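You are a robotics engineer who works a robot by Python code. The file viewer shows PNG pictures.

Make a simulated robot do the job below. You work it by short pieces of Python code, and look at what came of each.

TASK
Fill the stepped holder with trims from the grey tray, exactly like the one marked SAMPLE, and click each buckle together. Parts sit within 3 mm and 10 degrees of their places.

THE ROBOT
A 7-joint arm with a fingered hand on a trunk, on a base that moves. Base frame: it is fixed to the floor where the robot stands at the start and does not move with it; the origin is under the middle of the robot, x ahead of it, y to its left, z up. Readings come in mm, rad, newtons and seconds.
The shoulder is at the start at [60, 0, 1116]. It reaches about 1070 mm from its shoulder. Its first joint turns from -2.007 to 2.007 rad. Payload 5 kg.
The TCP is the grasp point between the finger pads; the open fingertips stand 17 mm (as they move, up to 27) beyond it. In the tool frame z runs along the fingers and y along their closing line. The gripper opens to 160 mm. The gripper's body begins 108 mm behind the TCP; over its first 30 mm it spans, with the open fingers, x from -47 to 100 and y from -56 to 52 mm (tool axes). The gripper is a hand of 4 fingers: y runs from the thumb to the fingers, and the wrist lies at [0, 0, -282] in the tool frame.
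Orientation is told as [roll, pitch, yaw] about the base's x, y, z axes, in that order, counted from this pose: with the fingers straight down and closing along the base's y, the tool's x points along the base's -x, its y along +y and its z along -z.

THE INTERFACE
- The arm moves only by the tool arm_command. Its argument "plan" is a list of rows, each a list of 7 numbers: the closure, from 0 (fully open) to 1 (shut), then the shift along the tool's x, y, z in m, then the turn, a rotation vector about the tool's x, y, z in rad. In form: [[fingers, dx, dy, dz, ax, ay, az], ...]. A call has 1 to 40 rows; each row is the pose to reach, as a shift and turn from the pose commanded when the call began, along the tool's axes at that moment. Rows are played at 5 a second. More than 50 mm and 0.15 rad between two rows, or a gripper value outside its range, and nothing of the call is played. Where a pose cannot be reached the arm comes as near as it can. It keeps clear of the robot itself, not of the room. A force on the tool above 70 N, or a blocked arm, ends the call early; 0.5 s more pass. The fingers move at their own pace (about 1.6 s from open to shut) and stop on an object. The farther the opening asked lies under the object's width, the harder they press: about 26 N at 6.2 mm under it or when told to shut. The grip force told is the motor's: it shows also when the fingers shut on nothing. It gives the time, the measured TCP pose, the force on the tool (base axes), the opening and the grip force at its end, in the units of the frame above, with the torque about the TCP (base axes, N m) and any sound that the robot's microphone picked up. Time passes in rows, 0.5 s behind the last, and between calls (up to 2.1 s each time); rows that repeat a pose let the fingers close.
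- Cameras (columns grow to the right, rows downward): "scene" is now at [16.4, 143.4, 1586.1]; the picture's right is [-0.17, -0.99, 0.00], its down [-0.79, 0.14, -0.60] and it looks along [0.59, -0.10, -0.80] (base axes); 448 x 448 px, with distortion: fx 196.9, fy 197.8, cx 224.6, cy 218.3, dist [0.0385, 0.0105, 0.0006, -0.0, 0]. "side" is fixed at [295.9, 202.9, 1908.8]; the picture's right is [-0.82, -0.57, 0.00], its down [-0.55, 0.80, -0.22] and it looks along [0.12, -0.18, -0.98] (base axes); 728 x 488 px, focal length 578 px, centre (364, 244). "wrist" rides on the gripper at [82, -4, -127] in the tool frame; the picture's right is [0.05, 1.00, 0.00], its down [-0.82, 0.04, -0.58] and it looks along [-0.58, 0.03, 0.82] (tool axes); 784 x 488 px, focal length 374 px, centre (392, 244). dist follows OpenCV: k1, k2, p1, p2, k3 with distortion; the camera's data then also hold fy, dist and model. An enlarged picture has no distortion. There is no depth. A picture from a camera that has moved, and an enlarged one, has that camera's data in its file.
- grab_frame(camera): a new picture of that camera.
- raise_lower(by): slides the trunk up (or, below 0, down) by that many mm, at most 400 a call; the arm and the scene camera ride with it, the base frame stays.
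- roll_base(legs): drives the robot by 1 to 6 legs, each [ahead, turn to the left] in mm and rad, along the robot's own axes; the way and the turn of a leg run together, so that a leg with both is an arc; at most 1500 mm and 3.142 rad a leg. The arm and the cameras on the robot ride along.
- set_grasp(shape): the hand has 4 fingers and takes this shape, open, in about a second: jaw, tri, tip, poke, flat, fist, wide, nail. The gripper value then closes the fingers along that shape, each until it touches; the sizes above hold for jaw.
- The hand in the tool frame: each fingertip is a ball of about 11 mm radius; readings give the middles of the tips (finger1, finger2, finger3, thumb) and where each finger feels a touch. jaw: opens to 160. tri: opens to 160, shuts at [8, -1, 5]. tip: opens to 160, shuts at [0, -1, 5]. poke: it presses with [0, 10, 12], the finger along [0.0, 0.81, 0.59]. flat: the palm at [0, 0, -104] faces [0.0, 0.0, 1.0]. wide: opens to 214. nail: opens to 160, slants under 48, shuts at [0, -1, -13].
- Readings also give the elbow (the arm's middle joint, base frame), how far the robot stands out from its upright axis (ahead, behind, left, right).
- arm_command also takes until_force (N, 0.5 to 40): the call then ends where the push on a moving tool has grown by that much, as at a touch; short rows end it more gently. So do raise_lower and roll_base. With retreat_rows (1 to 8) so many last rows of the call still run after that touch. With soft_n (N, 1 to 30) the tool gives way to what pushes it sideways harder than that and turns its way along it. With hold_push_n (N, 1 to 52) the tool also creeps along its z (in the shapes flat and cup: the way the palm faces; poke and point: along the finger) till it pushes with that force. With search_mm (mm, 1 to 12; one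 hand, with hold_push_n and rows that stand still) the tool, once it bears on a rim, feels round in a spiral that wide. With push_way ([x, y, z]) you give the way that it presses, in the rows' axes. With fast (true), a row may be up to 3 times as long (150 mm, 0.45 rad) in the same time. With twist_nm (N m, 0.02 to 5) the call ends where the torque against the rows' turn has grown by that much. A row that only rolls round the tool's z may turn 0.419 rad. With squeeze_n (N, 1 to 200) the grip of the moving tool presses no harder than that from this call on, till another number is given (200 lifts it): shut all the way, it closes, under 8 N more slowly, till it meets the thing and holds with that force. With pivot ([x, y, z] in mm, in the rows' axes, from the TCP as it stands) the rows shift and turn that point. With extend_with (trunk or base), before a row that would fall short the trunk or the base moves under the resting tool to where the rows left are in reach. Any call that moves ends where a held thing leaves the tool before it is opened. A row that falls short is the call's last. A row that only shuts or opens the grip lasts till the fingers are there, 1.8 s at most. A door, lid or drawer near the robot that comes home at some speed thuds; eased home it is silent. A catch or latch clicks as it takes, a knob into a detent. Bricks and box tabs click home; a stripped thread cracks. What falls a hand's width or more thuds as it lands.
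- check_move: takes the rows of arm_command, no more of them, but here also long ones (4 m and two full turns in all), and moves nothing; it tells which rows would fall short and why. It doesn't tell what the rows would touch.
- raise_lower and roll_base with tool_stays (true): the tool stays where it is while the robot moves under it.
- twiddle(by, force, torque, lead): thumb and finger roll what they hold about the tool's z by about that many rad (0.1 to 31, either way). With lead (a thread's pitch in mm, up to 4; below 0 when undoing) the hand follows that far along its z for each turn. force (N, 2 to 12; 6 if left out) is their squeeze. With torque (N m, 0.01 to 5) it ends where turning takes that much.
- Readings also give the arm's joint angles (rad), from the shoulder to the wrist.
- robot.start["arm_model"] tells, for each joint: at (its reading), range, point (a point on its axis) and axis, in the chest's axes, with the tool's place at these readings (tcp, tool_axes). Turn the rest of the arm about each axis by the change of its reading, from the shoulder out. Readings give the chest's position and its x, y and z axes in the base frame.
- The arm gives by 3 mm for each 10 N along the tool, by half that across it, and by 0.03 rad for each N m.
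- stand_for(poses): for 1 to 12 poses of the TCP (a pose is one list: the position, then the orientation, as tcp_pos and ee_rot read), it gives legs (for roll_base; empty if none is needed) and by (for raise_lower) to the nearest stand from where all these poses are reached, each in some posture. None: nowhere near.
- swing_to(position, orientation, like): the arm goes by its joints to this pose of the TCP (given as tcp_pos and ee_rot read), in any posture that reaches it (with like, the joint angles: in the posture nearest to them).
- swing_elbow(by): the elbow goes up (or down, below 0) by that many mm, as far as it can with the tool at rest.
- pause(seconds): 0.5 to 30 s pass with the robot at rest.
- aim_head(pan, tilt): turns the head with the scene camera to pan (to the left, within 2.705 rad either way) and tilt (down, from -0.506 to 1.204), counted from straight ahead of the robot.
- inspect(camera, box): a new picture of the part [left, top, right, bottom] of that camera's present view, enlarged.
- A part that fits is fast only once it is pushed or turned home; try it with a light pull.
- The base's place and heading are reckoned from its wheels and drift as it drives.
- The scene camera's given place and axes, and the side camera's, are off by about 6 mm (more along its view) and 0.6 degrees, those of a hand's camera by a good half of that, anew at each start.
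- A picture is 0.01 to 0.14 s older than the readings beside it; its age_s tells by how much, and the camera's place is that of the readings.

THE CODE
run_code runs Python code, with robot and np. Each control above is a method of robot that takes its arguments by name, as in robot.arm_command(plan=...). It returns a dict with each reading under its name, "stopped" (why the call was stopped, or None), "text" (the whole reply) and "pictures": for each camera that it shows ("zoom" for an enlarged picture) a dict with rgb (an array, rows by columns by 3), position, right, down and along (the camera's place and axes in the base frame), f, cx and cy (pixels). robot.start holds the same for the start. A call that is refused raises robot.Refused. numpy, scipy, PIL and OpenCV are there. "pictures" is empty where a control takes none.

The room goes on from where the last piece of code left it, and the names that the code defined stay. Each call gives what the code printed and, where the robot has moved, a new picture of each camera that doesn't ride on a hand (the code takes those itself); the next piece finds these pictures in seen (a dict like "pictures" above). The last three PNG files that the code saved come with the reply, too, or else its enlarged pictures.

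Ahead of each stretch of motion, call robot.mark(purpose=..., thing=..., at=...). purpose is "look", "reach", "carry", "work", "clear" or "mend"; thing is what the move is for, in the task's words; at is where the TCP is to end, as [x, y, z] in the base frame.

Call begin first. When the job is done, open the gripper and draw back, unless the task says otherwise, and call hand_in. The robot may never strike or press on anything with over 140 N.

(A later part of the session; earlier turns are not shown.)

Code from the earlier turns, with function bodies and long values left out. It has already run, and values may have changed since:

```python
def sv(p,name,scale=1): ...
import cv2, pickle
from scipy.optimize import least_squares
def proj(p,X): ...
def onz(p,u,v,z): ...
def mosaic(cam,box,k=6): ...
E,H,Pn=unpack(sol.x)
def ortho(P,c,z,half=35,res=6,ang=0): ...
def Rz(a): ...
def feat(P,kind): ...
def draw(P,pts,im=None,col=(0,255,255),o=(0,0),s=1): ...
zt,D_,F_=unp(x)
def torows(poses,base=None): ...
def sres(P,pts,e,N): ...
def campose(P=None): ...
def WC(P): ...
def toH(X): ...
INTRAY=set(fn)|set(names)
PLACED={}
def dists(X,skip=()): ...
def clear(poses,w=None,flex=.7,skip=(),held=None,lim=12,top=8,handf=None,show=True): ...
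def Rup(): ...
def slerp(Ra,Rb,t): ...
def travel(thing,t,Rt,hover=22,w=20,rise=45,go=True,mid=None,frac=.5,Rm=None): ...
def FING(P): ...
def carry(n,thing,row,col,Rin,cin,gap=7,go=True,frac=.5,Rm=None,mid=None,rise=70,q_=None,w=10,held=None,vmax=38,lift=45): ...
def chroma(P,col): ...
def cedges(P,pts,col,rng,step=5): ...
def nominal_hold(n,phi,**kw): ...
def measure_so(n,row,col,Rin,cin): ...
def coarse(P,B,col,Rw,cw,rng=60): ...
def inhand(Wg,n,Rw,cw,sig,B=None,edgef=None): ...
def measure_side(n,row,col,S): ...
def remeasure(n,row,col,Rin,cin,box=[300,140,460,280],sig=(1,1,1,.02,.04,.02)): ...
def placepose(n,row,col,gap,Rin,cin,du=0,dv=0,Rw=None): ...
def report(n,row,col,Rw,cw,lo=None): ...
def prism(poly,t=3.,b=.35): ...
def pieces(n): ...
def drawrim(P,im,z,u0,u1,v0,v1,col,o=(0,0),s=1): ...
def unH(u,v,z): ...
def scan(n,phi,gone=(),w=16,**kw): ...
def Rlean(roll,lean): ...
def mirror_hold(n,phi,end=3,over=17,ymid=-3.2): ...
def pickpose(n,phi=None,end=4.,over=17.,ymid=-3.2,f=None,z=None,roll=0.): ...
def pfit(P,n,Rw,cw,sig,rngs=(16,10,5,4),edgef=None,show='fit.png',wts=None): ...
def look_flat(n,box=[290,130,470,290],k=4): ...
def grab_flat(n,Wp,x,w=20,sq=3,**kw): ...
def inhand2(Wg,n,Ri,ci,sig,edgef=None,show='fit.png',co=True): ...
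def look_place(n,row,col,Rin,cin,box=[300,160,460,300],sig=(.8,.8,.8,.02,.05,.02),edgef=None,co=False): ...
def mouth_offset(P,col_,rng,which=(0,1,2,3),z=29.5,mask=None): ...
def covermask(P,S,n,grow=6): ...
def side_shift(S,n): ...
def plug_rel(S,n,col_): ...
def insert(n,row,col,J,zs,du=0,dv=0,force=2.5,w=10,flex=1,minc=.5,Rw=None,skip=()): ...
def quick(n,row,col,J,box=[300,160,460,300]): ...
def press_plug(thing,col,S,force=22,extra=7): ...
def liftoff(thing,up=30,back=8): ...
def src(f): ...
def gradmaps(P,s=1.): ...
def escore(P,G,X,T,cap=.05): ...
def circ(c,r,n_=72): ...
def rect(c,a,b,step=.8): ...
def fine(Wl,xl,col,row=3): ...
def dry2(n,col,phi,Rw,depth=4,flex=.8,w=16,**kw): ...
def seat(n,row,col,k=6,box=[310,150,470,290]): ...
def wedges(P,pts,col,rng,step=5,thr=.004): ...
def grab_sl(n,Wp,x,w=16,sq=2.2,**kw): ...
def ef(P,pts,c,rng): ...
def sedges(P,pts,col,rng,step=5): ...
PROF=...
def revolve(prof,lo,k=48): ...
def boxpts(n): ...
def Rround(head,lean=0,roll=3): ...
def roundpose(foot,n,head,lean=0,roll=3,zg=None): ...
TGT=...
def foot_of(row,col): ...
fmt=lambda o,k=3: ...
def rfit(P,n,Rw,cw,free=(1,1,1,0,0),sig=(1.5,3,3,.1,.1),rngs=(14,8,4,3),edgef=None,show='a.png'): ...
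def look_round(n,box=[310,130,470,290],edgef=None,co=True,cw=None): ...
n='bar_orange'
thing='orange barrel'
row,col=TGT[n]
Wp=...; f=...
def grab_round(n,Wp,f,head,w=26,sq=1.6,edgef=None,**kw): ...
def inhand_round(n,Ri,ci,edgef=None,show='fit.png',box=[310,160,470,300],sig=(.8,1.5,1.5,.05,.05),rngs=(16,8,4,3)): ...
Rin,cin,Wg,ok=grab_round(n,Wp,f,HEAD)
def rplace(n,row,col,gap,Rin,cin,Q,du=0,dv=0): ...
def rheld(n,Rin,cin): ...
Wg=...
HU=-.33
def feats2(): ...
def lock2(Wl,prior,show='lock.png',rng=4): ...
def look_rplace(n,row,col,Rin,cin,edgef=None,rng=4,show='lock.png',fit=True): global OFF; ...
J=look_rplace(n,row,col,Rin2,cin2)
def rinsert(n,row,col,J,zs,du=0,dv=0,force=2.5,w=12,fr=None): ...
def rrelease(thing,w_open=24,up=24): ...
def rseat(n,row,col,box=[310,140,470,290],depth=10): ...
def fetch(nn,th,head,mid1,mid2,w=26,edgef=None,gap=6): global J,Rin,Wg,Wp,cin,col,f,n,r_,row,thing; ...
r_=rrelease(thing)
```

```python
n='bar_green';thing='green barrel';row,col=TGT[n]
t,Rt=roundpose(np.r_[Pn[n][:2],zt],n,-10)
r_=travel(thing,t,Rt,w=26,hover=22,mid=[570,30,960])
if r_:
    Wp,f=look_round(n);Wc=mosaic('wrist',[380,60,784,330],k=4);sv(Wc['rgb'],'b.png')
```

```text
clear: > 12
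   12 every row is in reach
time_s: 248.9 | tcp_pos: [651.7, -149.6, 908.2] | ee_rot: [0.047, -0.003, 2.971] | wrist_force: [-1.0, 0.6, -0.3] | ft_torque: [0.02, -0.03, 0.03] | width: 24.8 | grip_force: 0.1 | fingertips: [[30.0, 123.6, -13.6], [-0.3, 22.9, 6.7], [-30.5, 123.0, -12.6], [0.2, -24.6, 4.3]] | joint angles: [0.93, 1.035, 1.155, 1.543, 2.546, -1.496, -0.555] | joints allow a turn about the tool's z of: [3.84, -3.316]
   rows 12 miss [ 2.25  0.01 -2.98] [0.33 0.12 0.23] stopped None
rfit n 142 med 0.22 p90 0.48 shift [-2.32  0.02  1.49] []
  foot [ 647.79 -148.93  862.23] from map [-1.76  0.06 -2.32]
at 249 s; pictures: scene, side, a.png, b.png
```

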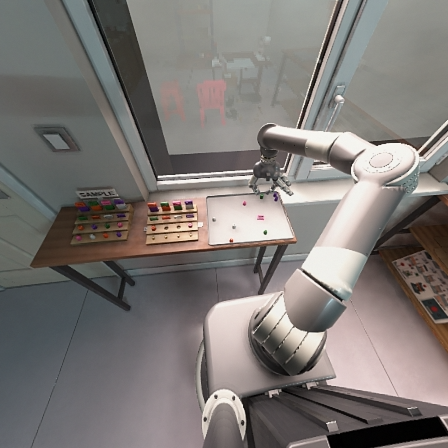

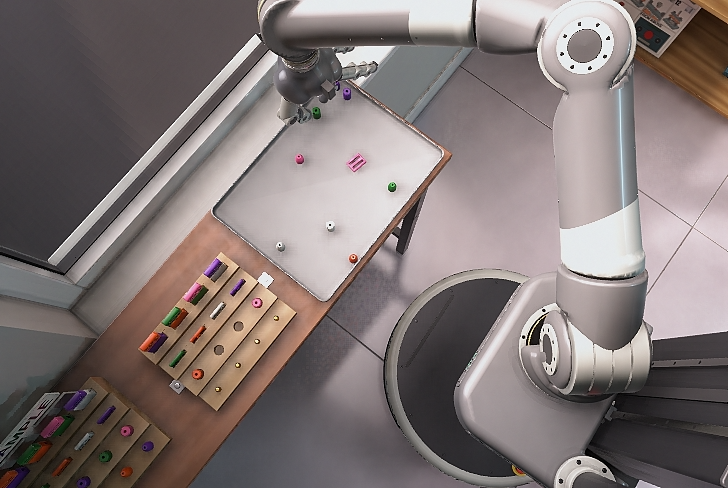

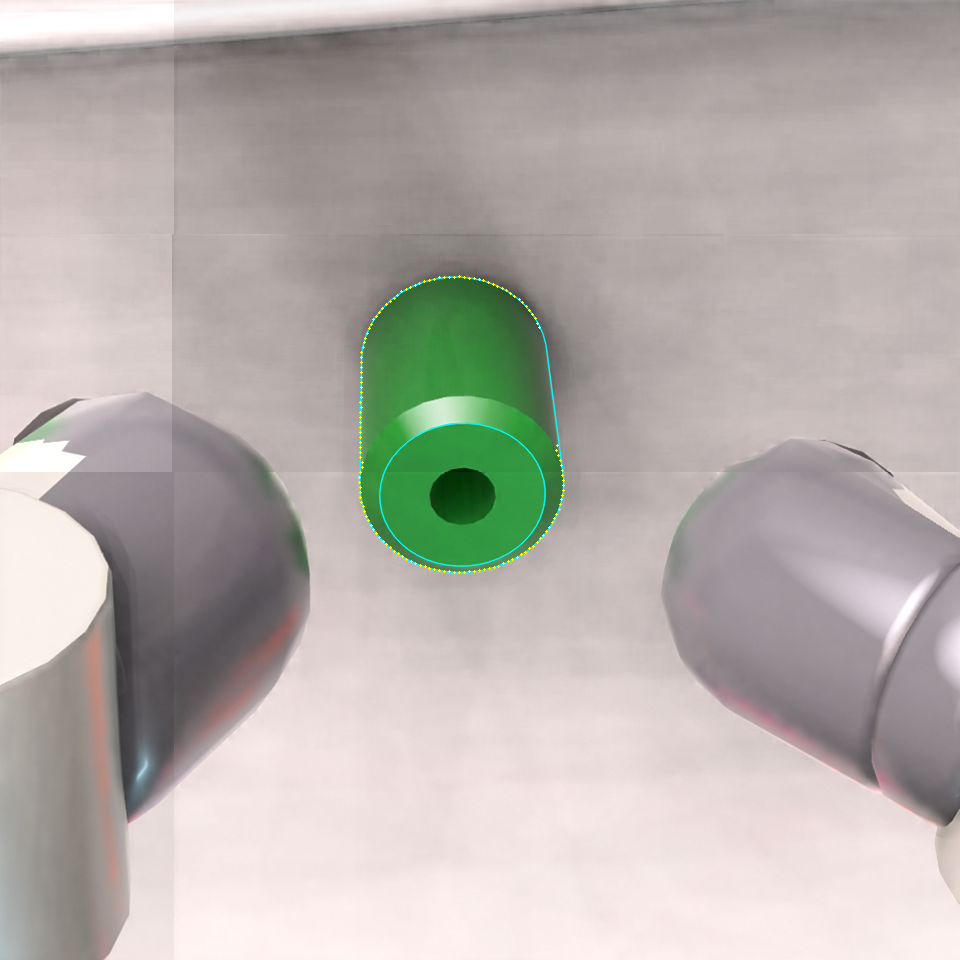

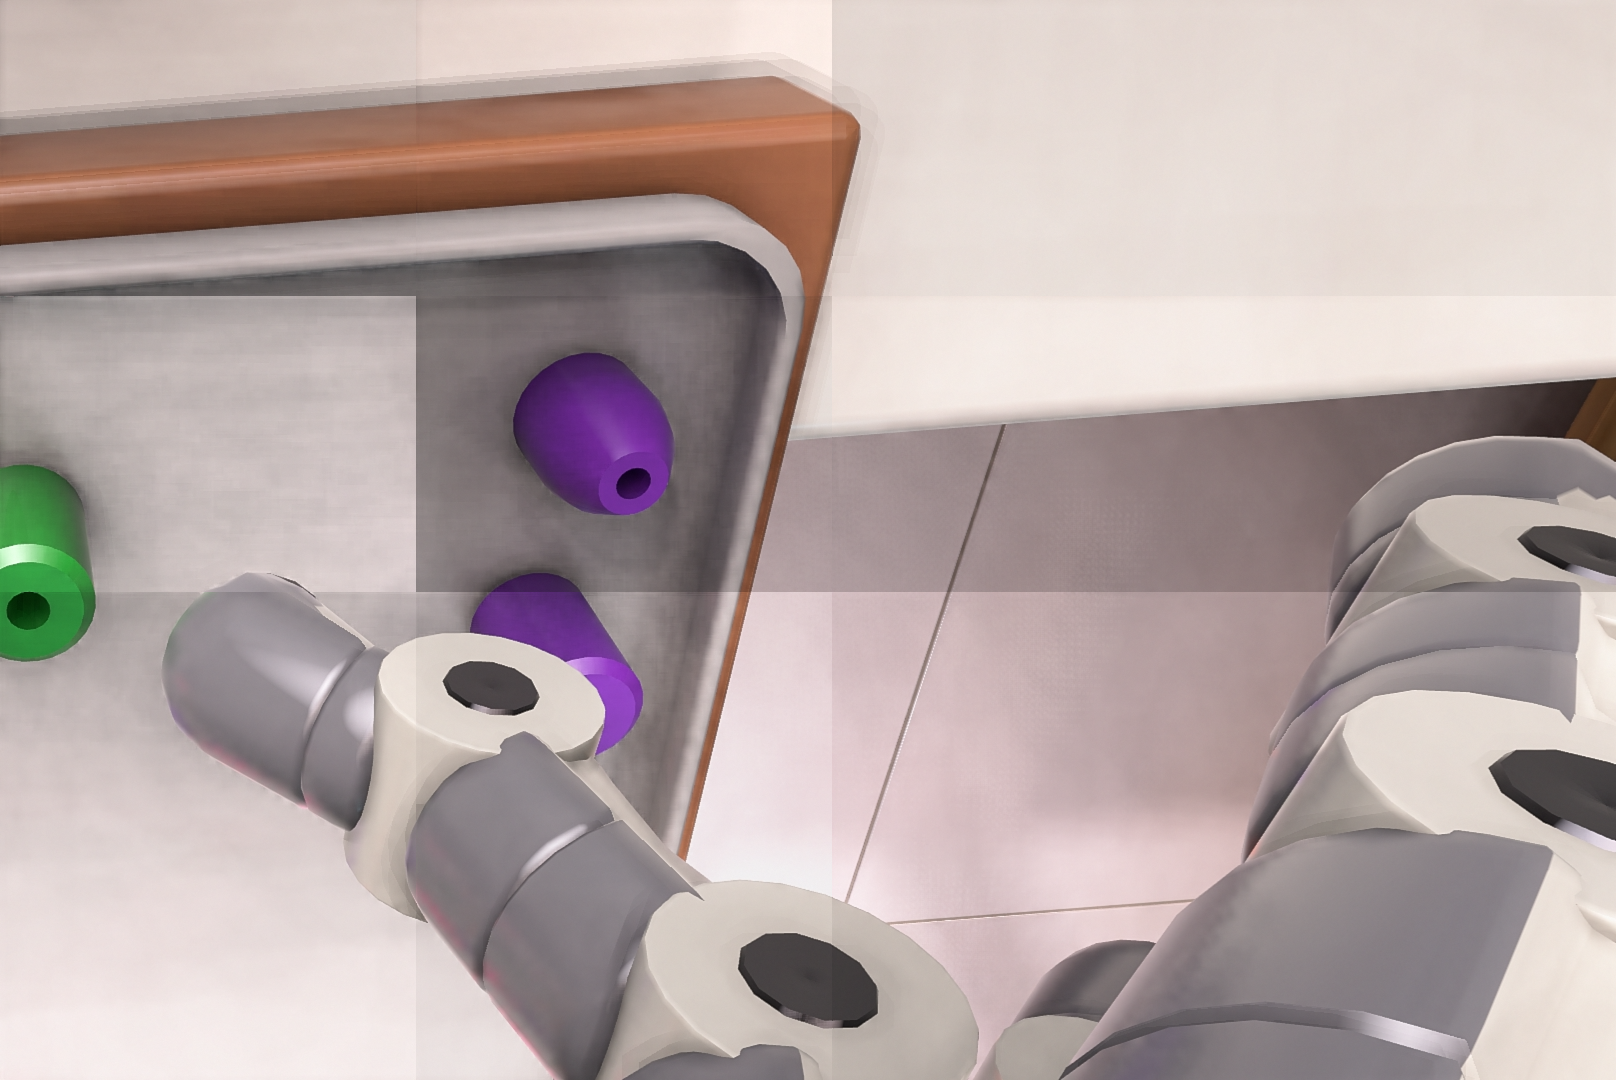

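```python
fG=f.copy();OFF=np.array([-1.1,1.9,-.4])
Rin,cin,Wg,ok=grab_round(n,Wp,f,-10)
if ok:
    q_=rplace(n,row,col,6,Rin,cin,Rround(-10),du=HU)
    r_=carry(n,thing,row,col,Rin,cin,q_=q_,mid=[545,80,965],held=rheld(n,Rin,cin),w=12,lift=40,vmax=42)
    if r_: J=look_rplace(n,row,col,Rin,cin,show=None)
```

```text
time_s: 251.0 | tcp_pos: [648.9, -150.0, 887.4] | ee_rot: [0.047, -0.002, 2.969] | wrist_force: [-0.1, -0.6, 0.4] | mean force: [0.01, 0.18, 0.26] | ft_torque: [-0.01, 0.01, 0.0] | width: 13.2 | grip_force: 2.1 | fingertips: [[30.1, 119.6, -11.3], [-0.3, 15.4, 6.0], [-29.7, 118.4, -9.2], [-0.5, -20.6, 4.8]] | touch: [-, [2.1, 7.4, 5.5], -, [3.6, -8.7, 4.5]] | joint angles: [0.93, 1.054, 1.138, 1.569, 2.506, -1.454, -0.552] | joints allow a turn about the tool's z of: [3.84, -3.316]
   rows 6 miss [ 1.21 -0.45  0.53] [0.32 0.06 0.11] stopped None
rfit n 101 med 0.22 p90 0.44 shift [-0.55  0.44 -1.25] [0.2 0. ]
  off plan [ 1.2  -0.6   0.52] touch
  clear: > 12
   14 every row is in reach
time_s: 254.4 | tcp_pos: [524.9, 261.2, 916.2] | ee_rot: [0.057, -0.007, 2.96] | wrist_force: [-0.3, 0.0, -0.9] | ft_torque: [-0.02, 0.01, -0.04] | width: 13.6 | grip_force: 1.6 | fingertips: [[29.9, 117.2, -8.6], [-0.3, 15.4, 6.0], [-30.6, 114.8, -6.1], [-0.5, -20.6, 4.8]] | touch: [-, [2.1, 7.3, 5.6], -, [2.8, -9.3, 4.8]] | joint angles: [0.255, 0.85, 1.107, 1.787, 2.649, -1.346, 0.164] | joints allow a turn about the tool's z of: [2.967, -4.189]
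   rows 14 miss [ 3.44  0.38 -0.78] [-0.19  0.44 -0.4 ] stopped None
lock2 n 461 score 0.87 off [-0.64  2.2  -0.05]
rfit n 120 med 0.24 p90 0.5 shift [ 0.47 -0.13 -0.44] [ 0.2 -0.5]
foot off place (u,v,z) [ 1.29 -0.18  5.24] top leans to (u,v) deg [ 0.8 -0.3]
at 254 s; pictures: scene, side, g.png, fit.png
```

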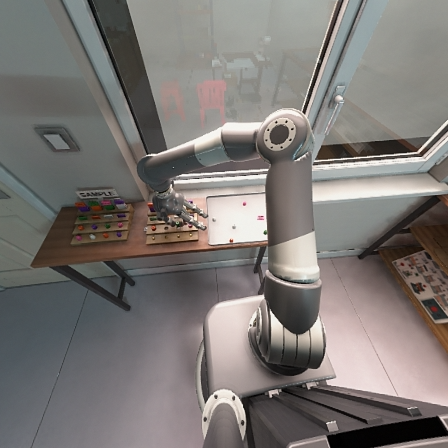

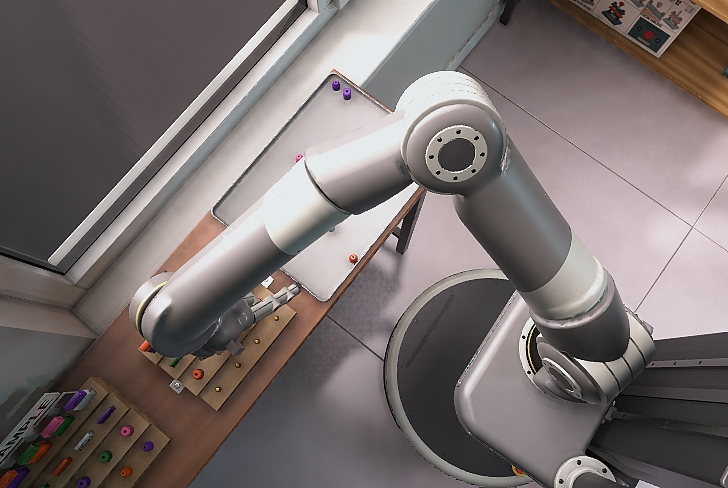

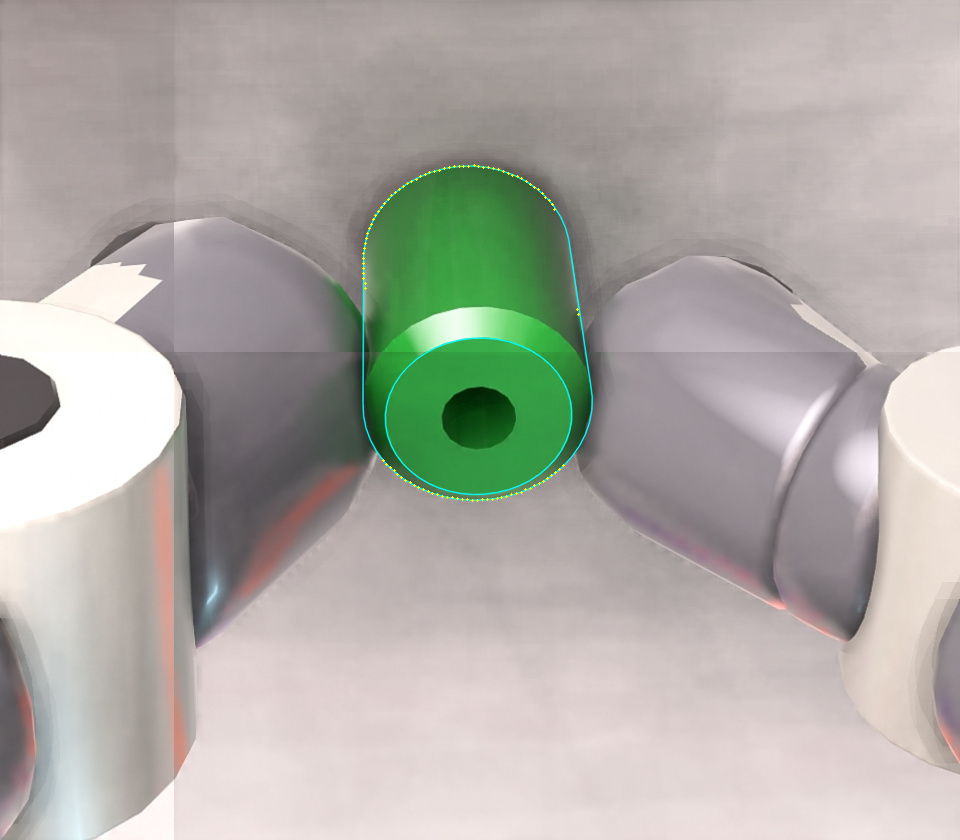

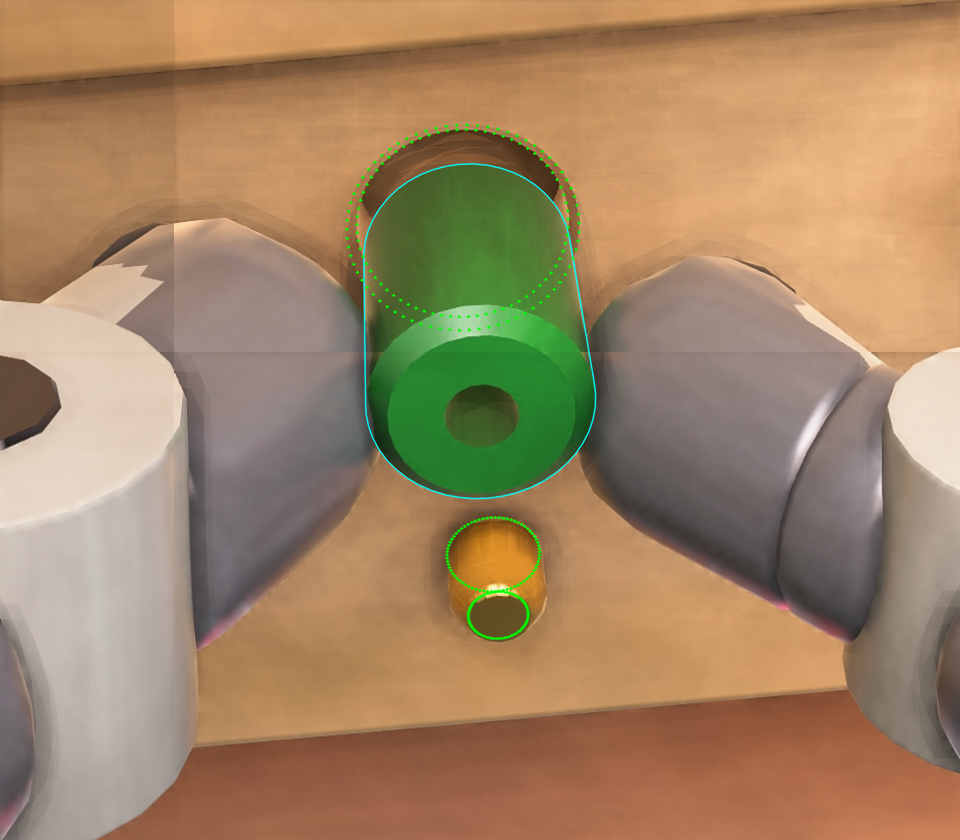

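```python
r_=rinsert(n,row,col,J,[3,.8,-1.2,-2.6,-3.4],du=.1,dv=.2)
M=look_rplace(n,row,col,J['Rin'],J['cin'],show=None,rng=2.5,fit=False)
```

```text
clear: nails/step3 1.2@4, thumb/step3 3.5@4, finger/step3 5.6@4, thumb/step2 8.5@4
time_s: 255.7 | tcp_pos: [522.6, 262.3, 908.0] | ee_rot: [0.057, -0.007, 2.96] | wrist_force: [-0.2, 0.6, -0.9] | ft_torque: [0.0, -0.01, -0.01] | width: 13.6 | grip_force: 1.8 | fingertips: [[29.9, 117.2, -8.6], [-0.3, 15.4, 6.0], [-30.6, 114.8, -6.1], [-0.5, -20.6, 4.8]] | touch: [-, [1.9, 7.7, 6.3], -, [3.0, -9.0, 3.6]] | joint angles: [0.248, 0.859, 1.098, 1.792, 2.632, -1.33, 0.168] | joints allow a turn about the tool's z of: [2.967, -4.189]
   rows 5 miss [0.17 3.06 0.47] [-0.01  0.09 -0.07] stopped None
lock2 n 410 score 0.84 off [ 0.    2.4  -0.93]
foot off place (u,v,z) [ 0.18  0.54 -2.77] top leans to (u,v) deg [ 0.8 -0.2]
at 256 s; pictures: scene, side, fit.png
```

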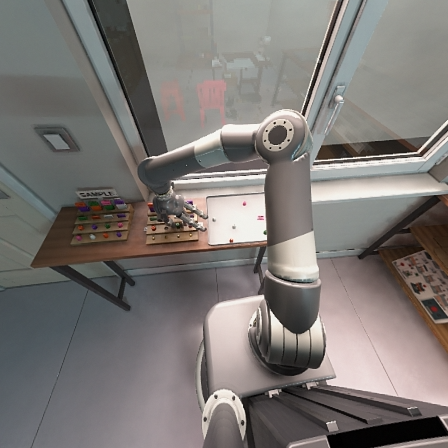

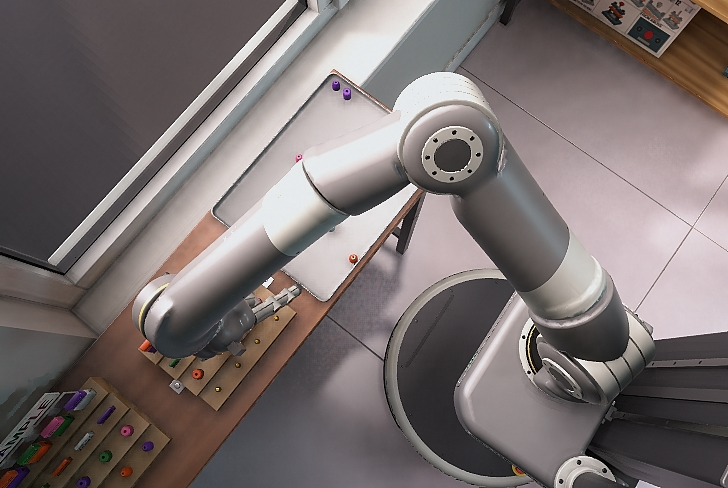

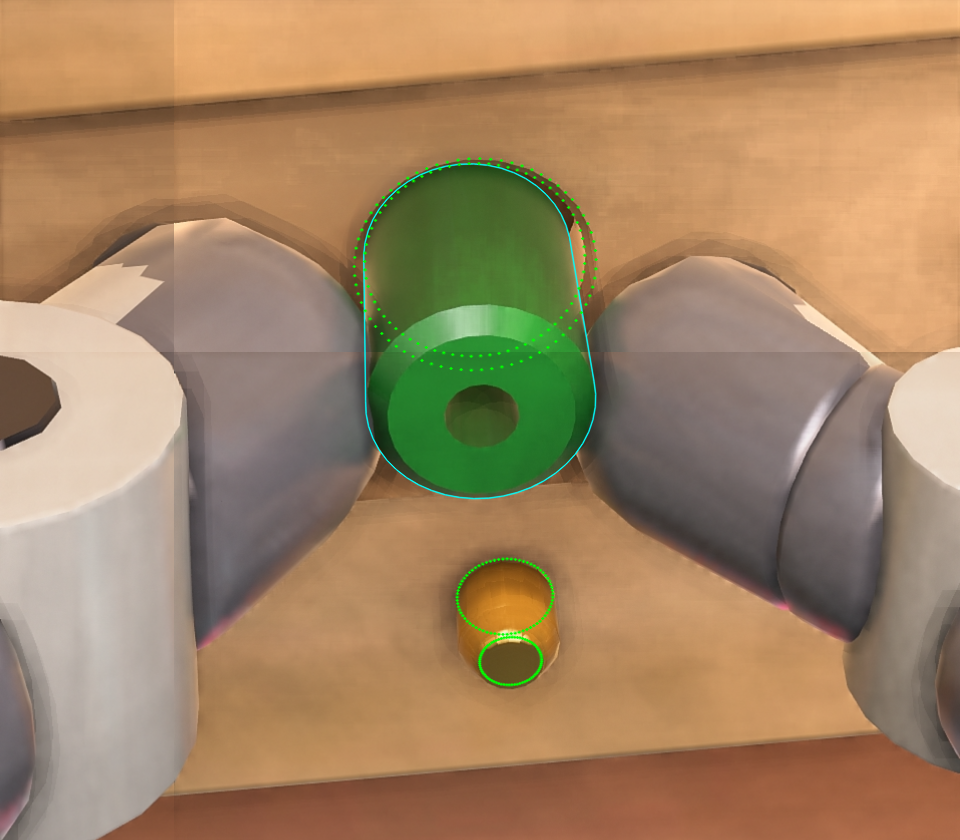

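```python
PLACED[n]=(row,col);r_=rrelease(thing);print(r_.get('heard'));rseat(n,row,col)
C=WC(Wc);z0=fG[2]
chroma(C,'purple');FING(C);feat(C,'lum')
top=onz(C,633,483,z0+20);Rw,cw=rfit(C,'cord_purple',Rup(),top-[0,0,10],sig=(.3,3,3,.1,.1),show='a.png');fC=cw-[0,0,10];print('cord',fC,toH(fC))
top=onz(C,588,708,z0+24)
def ef(P,pts,c,rng):
    e,N=cedges(P,pts,c,rng);ok=(e[:,1]<628)|(e[:,0]>610);return e[ok],N[ok]
Rw,cw=rfit(C,'bar_purple',Rup(),top-[0,0,12],sig=(.3,3,3,.1,.1),edgef=ef,show=None);fB=cw-[0,0,12];print('barrel',fB,toH(fB))
im=ortho(C,fC[:2]-[8,0],z0+10,half=45,res=11,ang=H['yaw']);im0=ortho(C,fC[:2]-[8,0],z0,half=45,res=11,ang=H['yaw'])
for a in(im,im0):
    for X,r in((fC,8),(fB,8)):
        d=(X-np.r_[fC[:2]-[8,0],0])@Rz(H['yaw']);cv2.circle(a,(int(495-d[1]*11),int(495-d[0]*11)),int(r*11),(0,255,255),1)
    for k in range(-40,41,10):cv2.line(a,(495+k*11,0),(495+k*11,12),(255,0,0),1);cv2.line(a,(0,495+k*11),(12,495+k*11),(255,0,0),1)
sv(np.hstack([im,im0]),'b.png',.8)
```

```text
rows 4 miss [-0.13  0.1   0.27] [ 0.01 -0.03 -0.06] stopped None
None
lock2 n 428 score 0.87 off [-0.49  2.48 -0.69]
rfit n 79 med 1.8 p90 4.93 shift [ 0.29  0.71 -0.77] []
cord [ 652.7   -219.53   862.519] [[ 136.867 -496.178  862.519]]
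rfit n 63 med 0.23 p90 0.27 shift [-0.01  0.55  1.32] []
barrel [ 622.124 -215.441  862.221] [[ 106.097 -493.985  862.221]]
at 258 s; pictures: scene, side, seat.png, a.png, b.png
```

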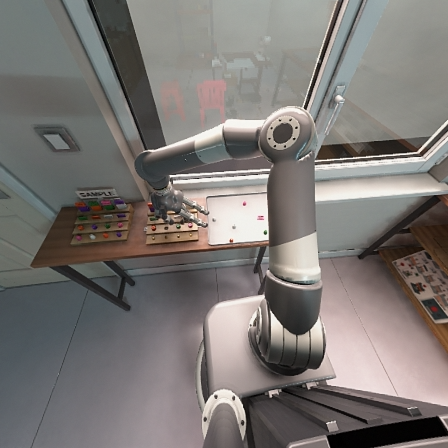

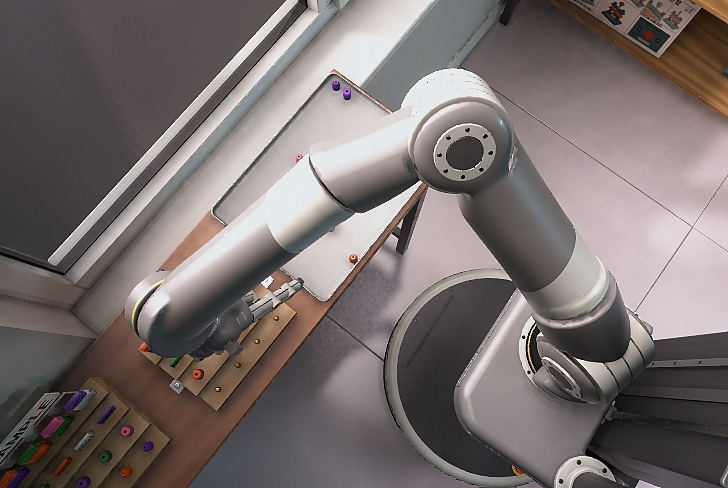

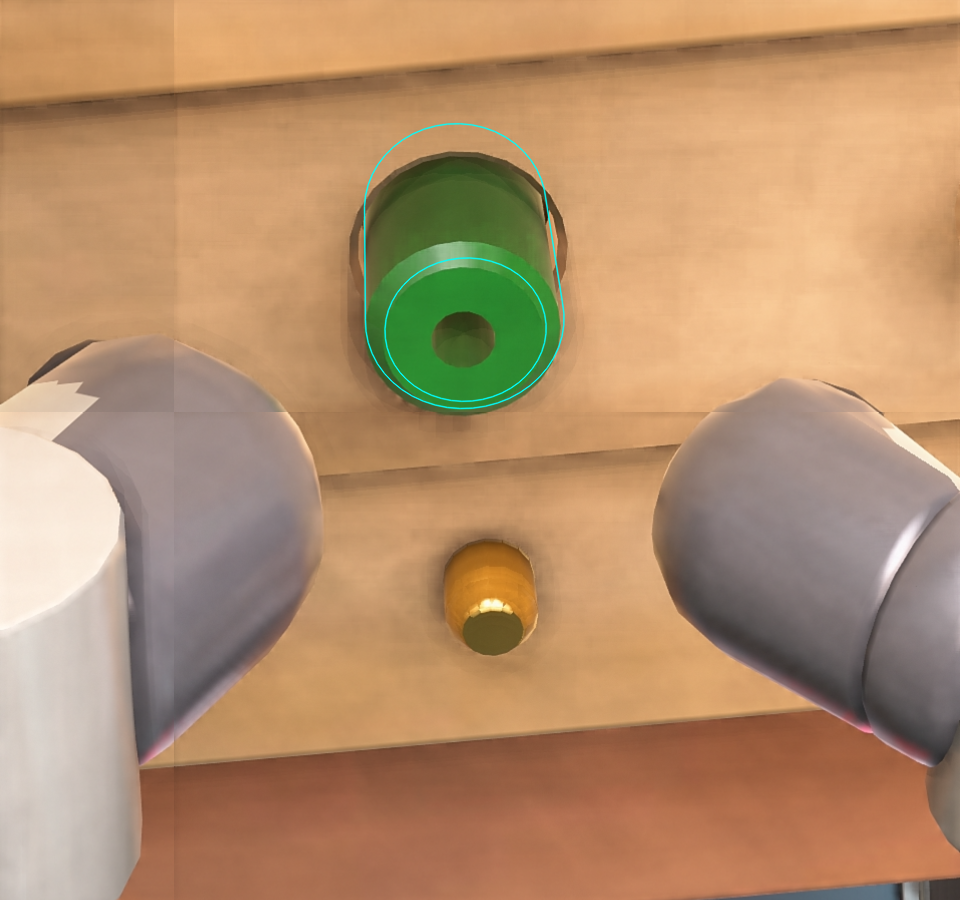

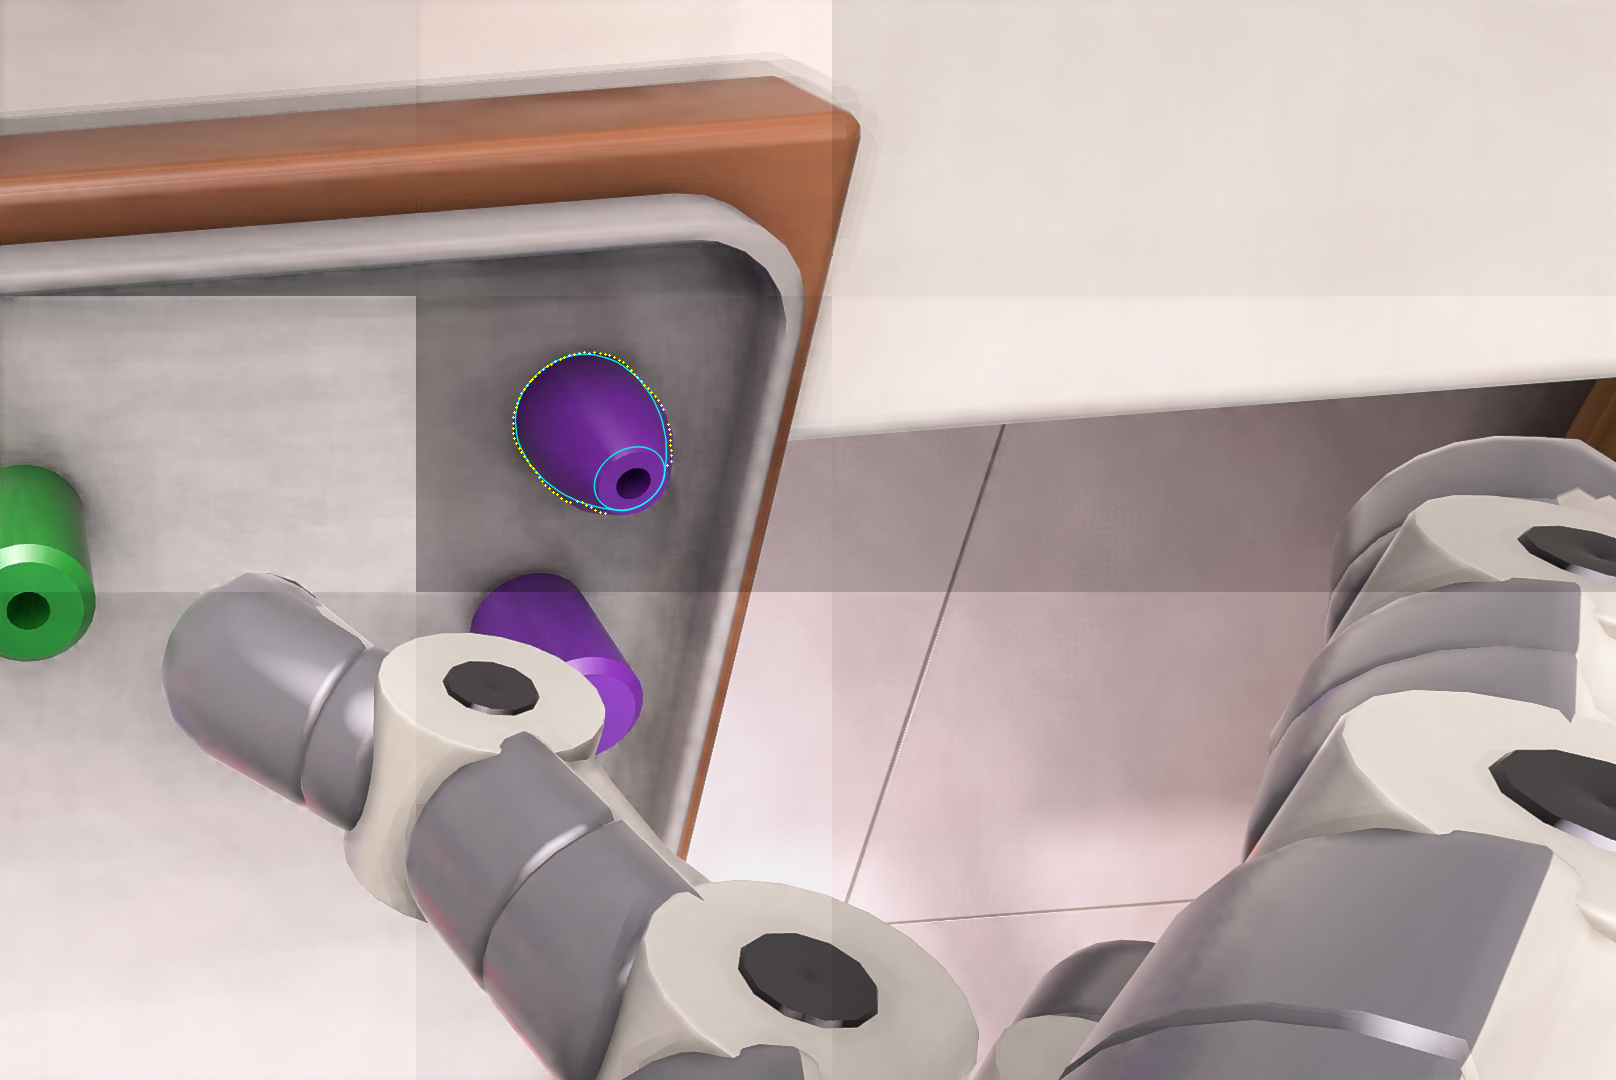

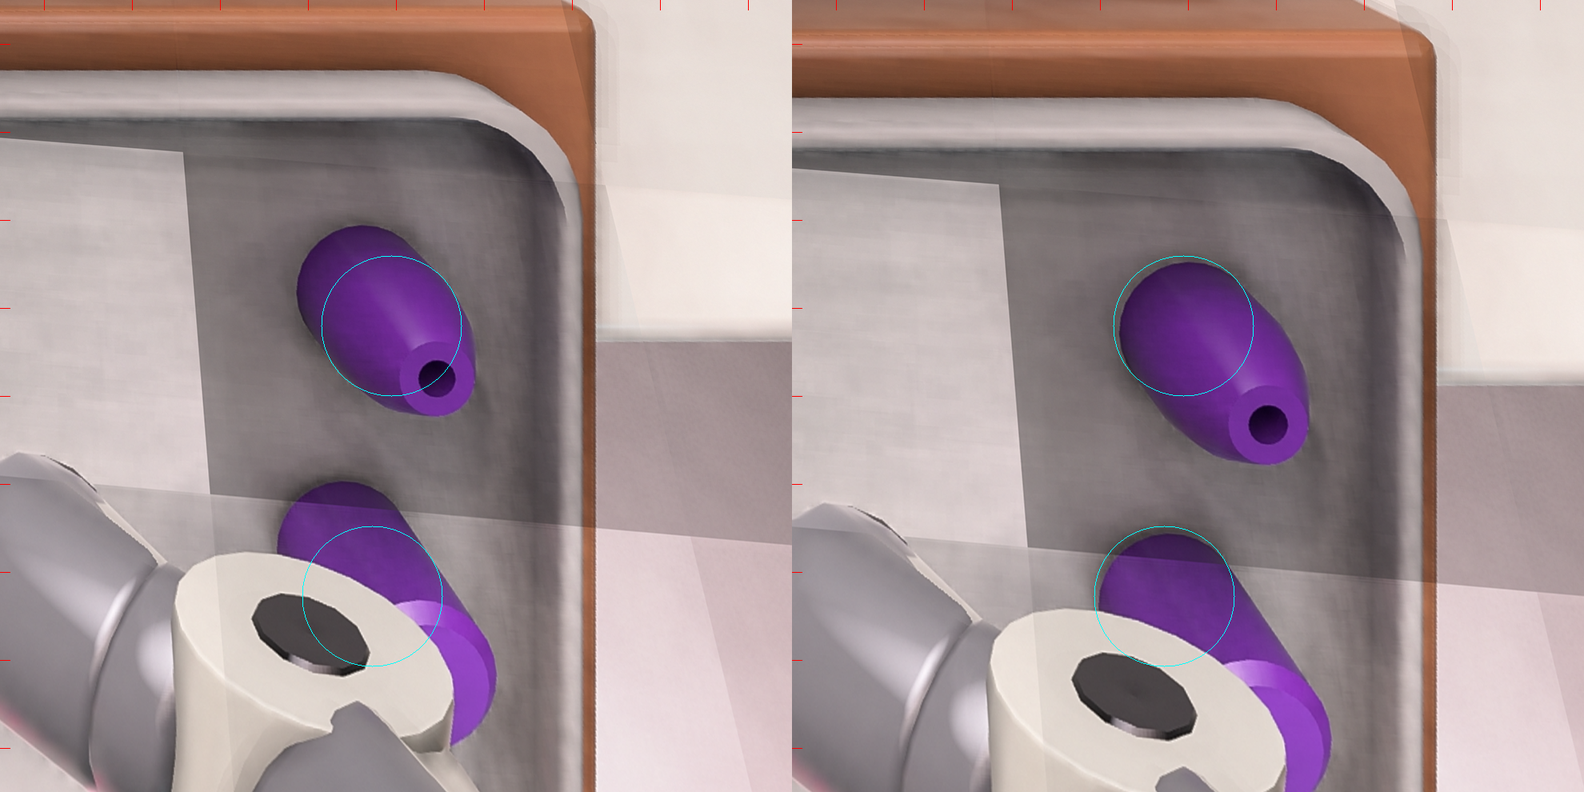

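```python
_dists=globals().get('_dists',dists)
def dists(X,skip=()):
    o=_dists(X,skip)
    for n in INTRAY:
        if n in skip or n[:4]!='cord':continue
        pr=np.array(PROF['co']);zz=np.linspace(0,20,41);rr=np.interp(zz,pr[:,0],pr[:,1])+.3;r=np.hypot(*(X[:,:2]-Pn[n][:2]).T);z=X[:,2]-zt
        o[n]=np.hypot(np.maximum(r[:,None]-rr,0),z[:,None]-zz).min(1)
    return o
Pn['bar_purple'][:2]=Pn['cord_purple'][:2]+(fB-fC)[:2]+[.4,.1]
res=[]
nn='bar_purple'
for head in list(range(-80,-35,4))+list(range(100,135,4)):
  for lean in(-15,-10,-5,0,5,10):
    for roll in(0,3,6):
        t,Rt=roundpose(np.r_[Pn[nn][:2],zt],nn,head,lean,roll,zg=20)
        o=clear([(t+[0,0,z],Rt,1) for z in(0,5)],w=22,flex=0,skip=(nn,'table'),show=False);res.append((o[0][1][0],head,lean,roll,fmt(o,4)))
res.sort(reverse=True)
for r in res[:8]+[a for a in res if a[2]==0][:6]:print(round(r[0],1),r[1:])
```

```text
1.9 (-56, -10, 3, 'thumb/cord_purple 1.9 finger/rim_r 1.9 nails/rim_r 2.4 nails/trayfloor 4.0')
1.8 (-52, -15, 6, 'nails/rim_r 1.8 finger/rim_r 2.4 nails/trayfloor 2.5 thumb/cord_purple 2.9')
1.8 (-56, -15, 3, 'thumb/cord_purple 1.8 finger/rim_r 1.9 nails/rim_r 3.3 nails/trayfloor 3.7')
1.5 (-56, -10, 6, 'thumb/cord_purple 1.5 nails/rim_r 2.0 nails/trayfloor 2.8 finger/rim_r 3.0')
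1.5 (-56, -5, 3, 'nails/rim_r 1.5 finger/rim_r 1.9 thumb/cord_purple 2.0 nails/trayfloor 4.5')
1.4 (-56, -15, 6, 'thumb/cord_purple 1.4 nails/trayfloor 2.5 nails/rim_r 2.9 finger/rim_r 3.0')
1.3 (-52, -15, 3, 'finger/rim_r 1.3 nails/rim_r 2.2 thumb/cord_purple 3.3 nails/trayfloor 3.7')
1.3 (-52, -10, 3, 'finger/rim_r 1.3 nails/rim_r 1.3 thumb/cord_purple 3.4 nails/trayfloor 4.0')
1.1 (116, 0, 3, 'thumb/rim_r 1.1 finger/cord_purple 1.2 nails/cord_purple 1.4 nails/rim_r 1.6')
1.0 (-60, 0, 0, 'thumb/cord_purple 1.0 finger/rim_r 1.7 nails/rim_r 2.0 nails/cord_purple 2.8')
0.9 (-56, 0, 0, 'finger/rim_r 0.9 nails/rim_r 1.0 thumb/cord_purple 2.5 nails/cord_purple 4.6')
0.7 (116, 0, 0, 'finger/cord_purple 0.7 nails/rim_r 1.3 nails/cord_purple 1.5 thumb/rim_r 2.0')
0.6 (-60, 0, 3, 'thumb/cord_purple 0.6 nails/rim_r 1.6 nails/cord_purple 2.6 finger/rim_r 2.6')
0.6 (-56, 0, 3, 'nails/rim_r 0.6 finger/rim_r 1.9 thumb/cord_purple 2.1 nails/cord_purple 4.4')
at 258 s; pictures: none, as the robot has not moved
```

```python
n='bar_purple';thing='purple barrel';row,col=TGT[n];RK=dict(lean=-10,roll=4,zg=20)
for hd in(-10,-14,-18):
    q,Q=roundpose(foot_of(row,col)+[0,0,-3],n,hd,**RK);print(hd,end='');clear([(q,Q,1)],w=13,flex=.7,skip=(n,),top=6);clear([(q,Q,1)],w=24,flex=.3,skip=(n,),top=6)
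t,Rt=roundpose(np.r_[Pn[n][:2],zt],n,-55,**RK);q,Q=roundpose(foot_of(row,col)+[0,0,-3],n,-14,**RK);p,R=campose()
ps=[(p+[0,0,18],R,.9),(np.array([560,30,965.]),slerp(R,Rt,.5),.9),(t+[0,0,57],Rt,.9),(t,Rt,.9),(t+[0,0,45],Rt,.9),(np.array([540,60,965.]),slerp(Rt,Q,.5),.9),(q+[0,0,34],Q,.9),(q,Q,.9)]
c=robot.check_move(plan=torows(ps,(p,R)))['text'];print(c)
if c.startswith('every'):
    r_=travel(thing,t,Rt,w=21.5,hover=23,mid=[560,30,965])
    if r_: Wp,f=look_round(n,box=[300,110,480,290],co=False,cw=np.r_[Pn[n][:2]-[1,0],zt+10.5])
```

```text
-10  clear: nails/step3 1.0@0, thumb/step3 4.2@0, finger/step3 6.9@0, thumb/step2 6.9@0, thumb/bar_orange 9.0@0, idle+/step2 10.1@0
  clear: nails/step3 0.5@0, thumb/step3 3.8@0, thumb/bar_orange 4.9@0, thumb/step2 6.2@0, finger/step3 7.3@0, finger/bar_green 7.8@0
-14  clear: nails/step3 1.0@0, thumb/step3 4.2@0, thumb/step2 5.7@0, finger/step3 6.9@0, idle+/bar_pink 8.6@0, thumb/bar_orange 9.4@0
  clear: nails/step3 0.5@0, thumb/step3 3.8@0, thumb/step2 4.6@0, thumb/bar_orange 5.2@0, finger/step3 7.3@0, finger/bar_green 8.0@0
-18  clear: nails/step3 1.0@0, thumb/step3 4.2@0, thumb/step2 4.5@0, finger/step3 6.9@0, idle+/bar_pink 8.6@0, thumb/bar_orange 9.8@0
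  clear: nails/step3 0.5@0, thumb/step2 3.1@0, thumb/step3 3.8@0, thumb/bar_orange 5.7@0, finger/step3 7.3@0, finger/bar_green 8.3@0
every row is in reach
fingertips at the last pose, as now bent (base frame): [[531.0, 184.0, 928.0], [523.0, 290.0, 904.0], [474.0, 201.0, 936.0], [534.0, 334.0, 904.0]]
  clear: thumb/bar_purple 11.7@14
   15 every row is in reach
time_s: 261.1 | tcp_pos: [626.5, -213.2, 912.7] | ee_rot: [0.07, -0.179, 2.172] | wrist_force: [0.2, 0.9, 0.0] | ft_torque: [0.06, -0.03, -0.04] | width: 22.2 | grip_force: 0.0 | fingertips: [[29.1, 123.1, -14.1], [-0.4, 20.5, 7.7], [-29.8, 121.7, -12.0], [-0.6, -24.5, 3.7]] | joint angles: [0.997, 1.136, 1.171, 1.333, 2.784, -1.763, 0.094] | joints allow a turn about the tool's z of: [2.967, -4.014]
   rows 15 miss [ 2.97  3.43 -0.11] [0.26 0.12 0.14] stopped None
rfit n 175 med 0.24 p90 0.26 shift [0.11 2.22 0.3 ] []
  foot [ 622.28 -213.34  863.15] from map [-1.16  2.23 -1.39]
at 261 s; pictures: scene, side, a.png
```

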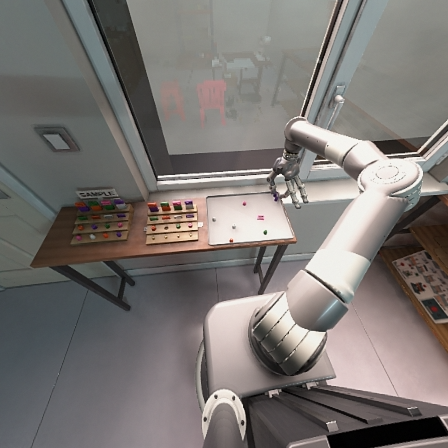

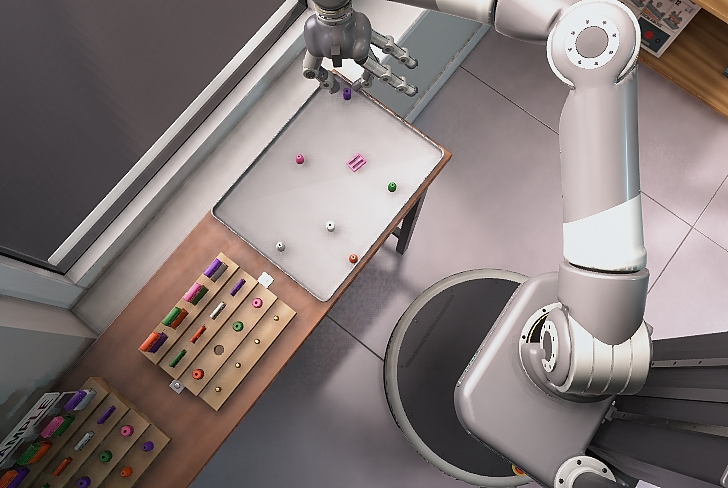

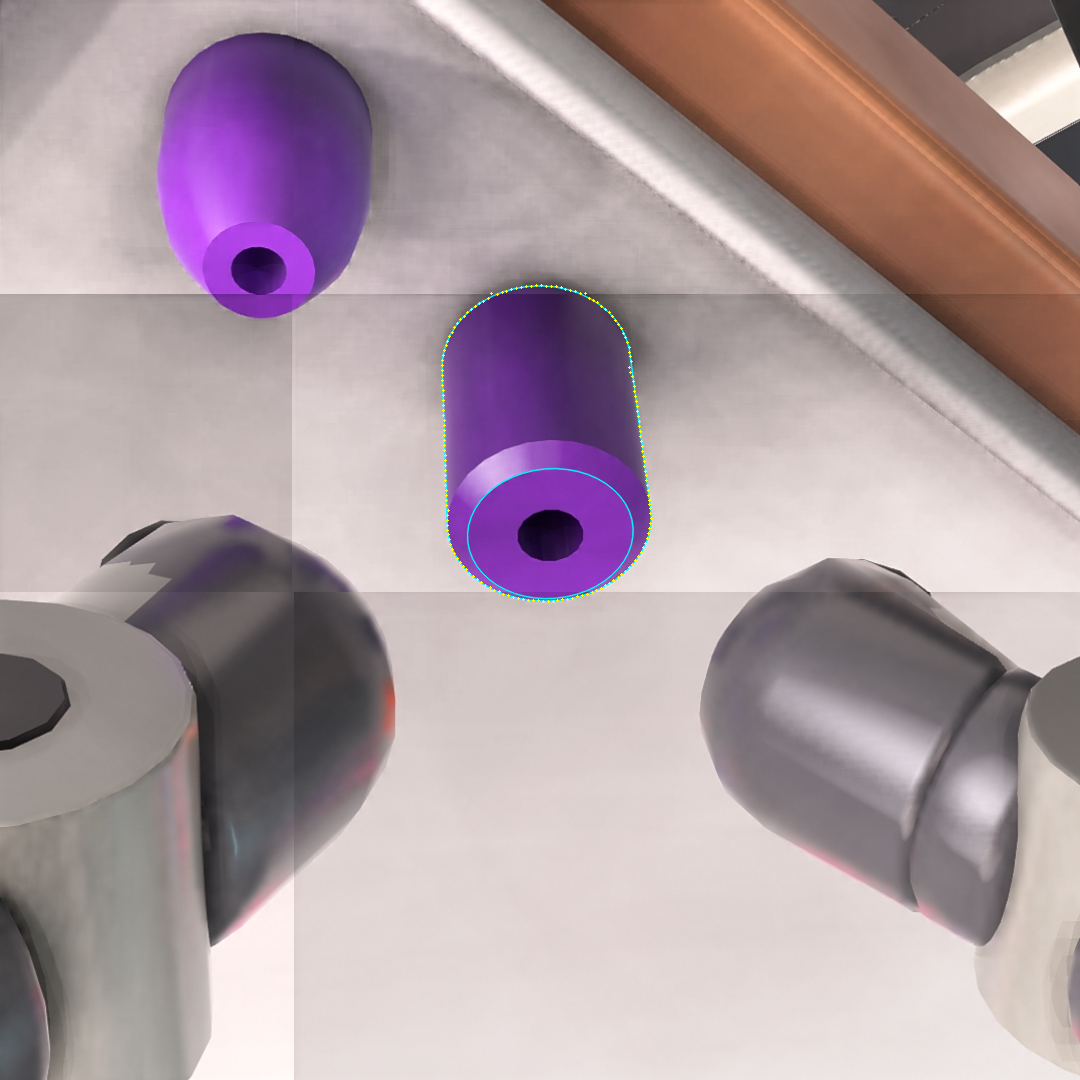

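```python
P=WC(Wp);chroma(P,'purple');FING(P);feat(P,'lum');z0=f[2]
zs_=np.array([0,1,3,5,7,9,11,13,15,17,18.5,20.])
def prof(a): s=zs_/20;return list(zip(zs_*a[4]/20,a[0]+a[1]*s+a[2]*s*s+a[3]*s**3))
top=onz(P,259,270,z0+20);y=np.r_[top[:2],7.3,6,-9.3,0,20.]
ptsf=lambda y:revolve(prof(y[2:]),0)@Rup().T+[y[0],y[1],z0]
for rng in(10,5,3):
    e,N=cedges(P,ptsf(y),'purple',rng,step=3);ok=np.abs(e[:,1]-294)>4;e,N=e[ok],N[ok]
    y=least_squares(lambda y:np.r_[sres(P,ptsf(y),e,N),5*(proj(P,[y[0],y[1],z0+y[6]])[0]-[259,270.3]),(sum(y[2:6])-4)*20],y,loss='soft_l1',x_scale='jac').x
print(y.round(2),np.abs(sres(P,ptsf(y),e,N)).mean().round(2),len(e));print(np.round(prof(y[2:]),2).tolist())
im=P['rgb'][:400,100:450].copy();im=cv2.resize(im,None,fx=2.5,fy=2.5,interpolation=cv2.INTER_CUBIC);draw(P,ptsf(y),im,o=np.array([100,0]),s=2.5);draw(P,ptsf(y)[-48:],im,o=np.array([100,0]),s=2.5);sv(im,'a.png')
fC2=np.r_[y[:2],z0];print('cord-barrel',((fC2-f)@Rz(H['yaw'])).round(1))
for uv in[(415,0),(700,222),(1000,455)]:print('rim inner top',((onz(P,*uv,z0+10)-f)@Rz(H['yaw'])).round(1))
for uv in[(540,0),(1000,367)]:print('rim outer foot',((onz(P,*uv,z0-3)-f)@Rz(H['yaw'])).round(1))
```

```text
[ 652.03 -218.01    8.      0.09    2.     -6.16   19.97] 0.54 259
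[[0.0, 8.0], [1.0, 8.01], [3.0, 8.03], [4.99, 8.05], [6.99, 8.01], [8.99, 7.88], [10.98, 7.62], [12.98, 7.21], [14.98, 6.59], [16.98, 5.73], [18.47, 4.91], [19.97, 3.92]]
cord-barrel [30.  -2.8  0. ]
rim inner top [ 30.9 -22.1  10. ]
rim inner top [  3.1 -22.1  10. ]
rim inner top [-32.  -22.2  10. ]
rim outer foot [ 19.5 -23.3  -3. ]
rim outer foot [-34.1 -23.6  -3. ]
at 261 s; pictures: a.png
```

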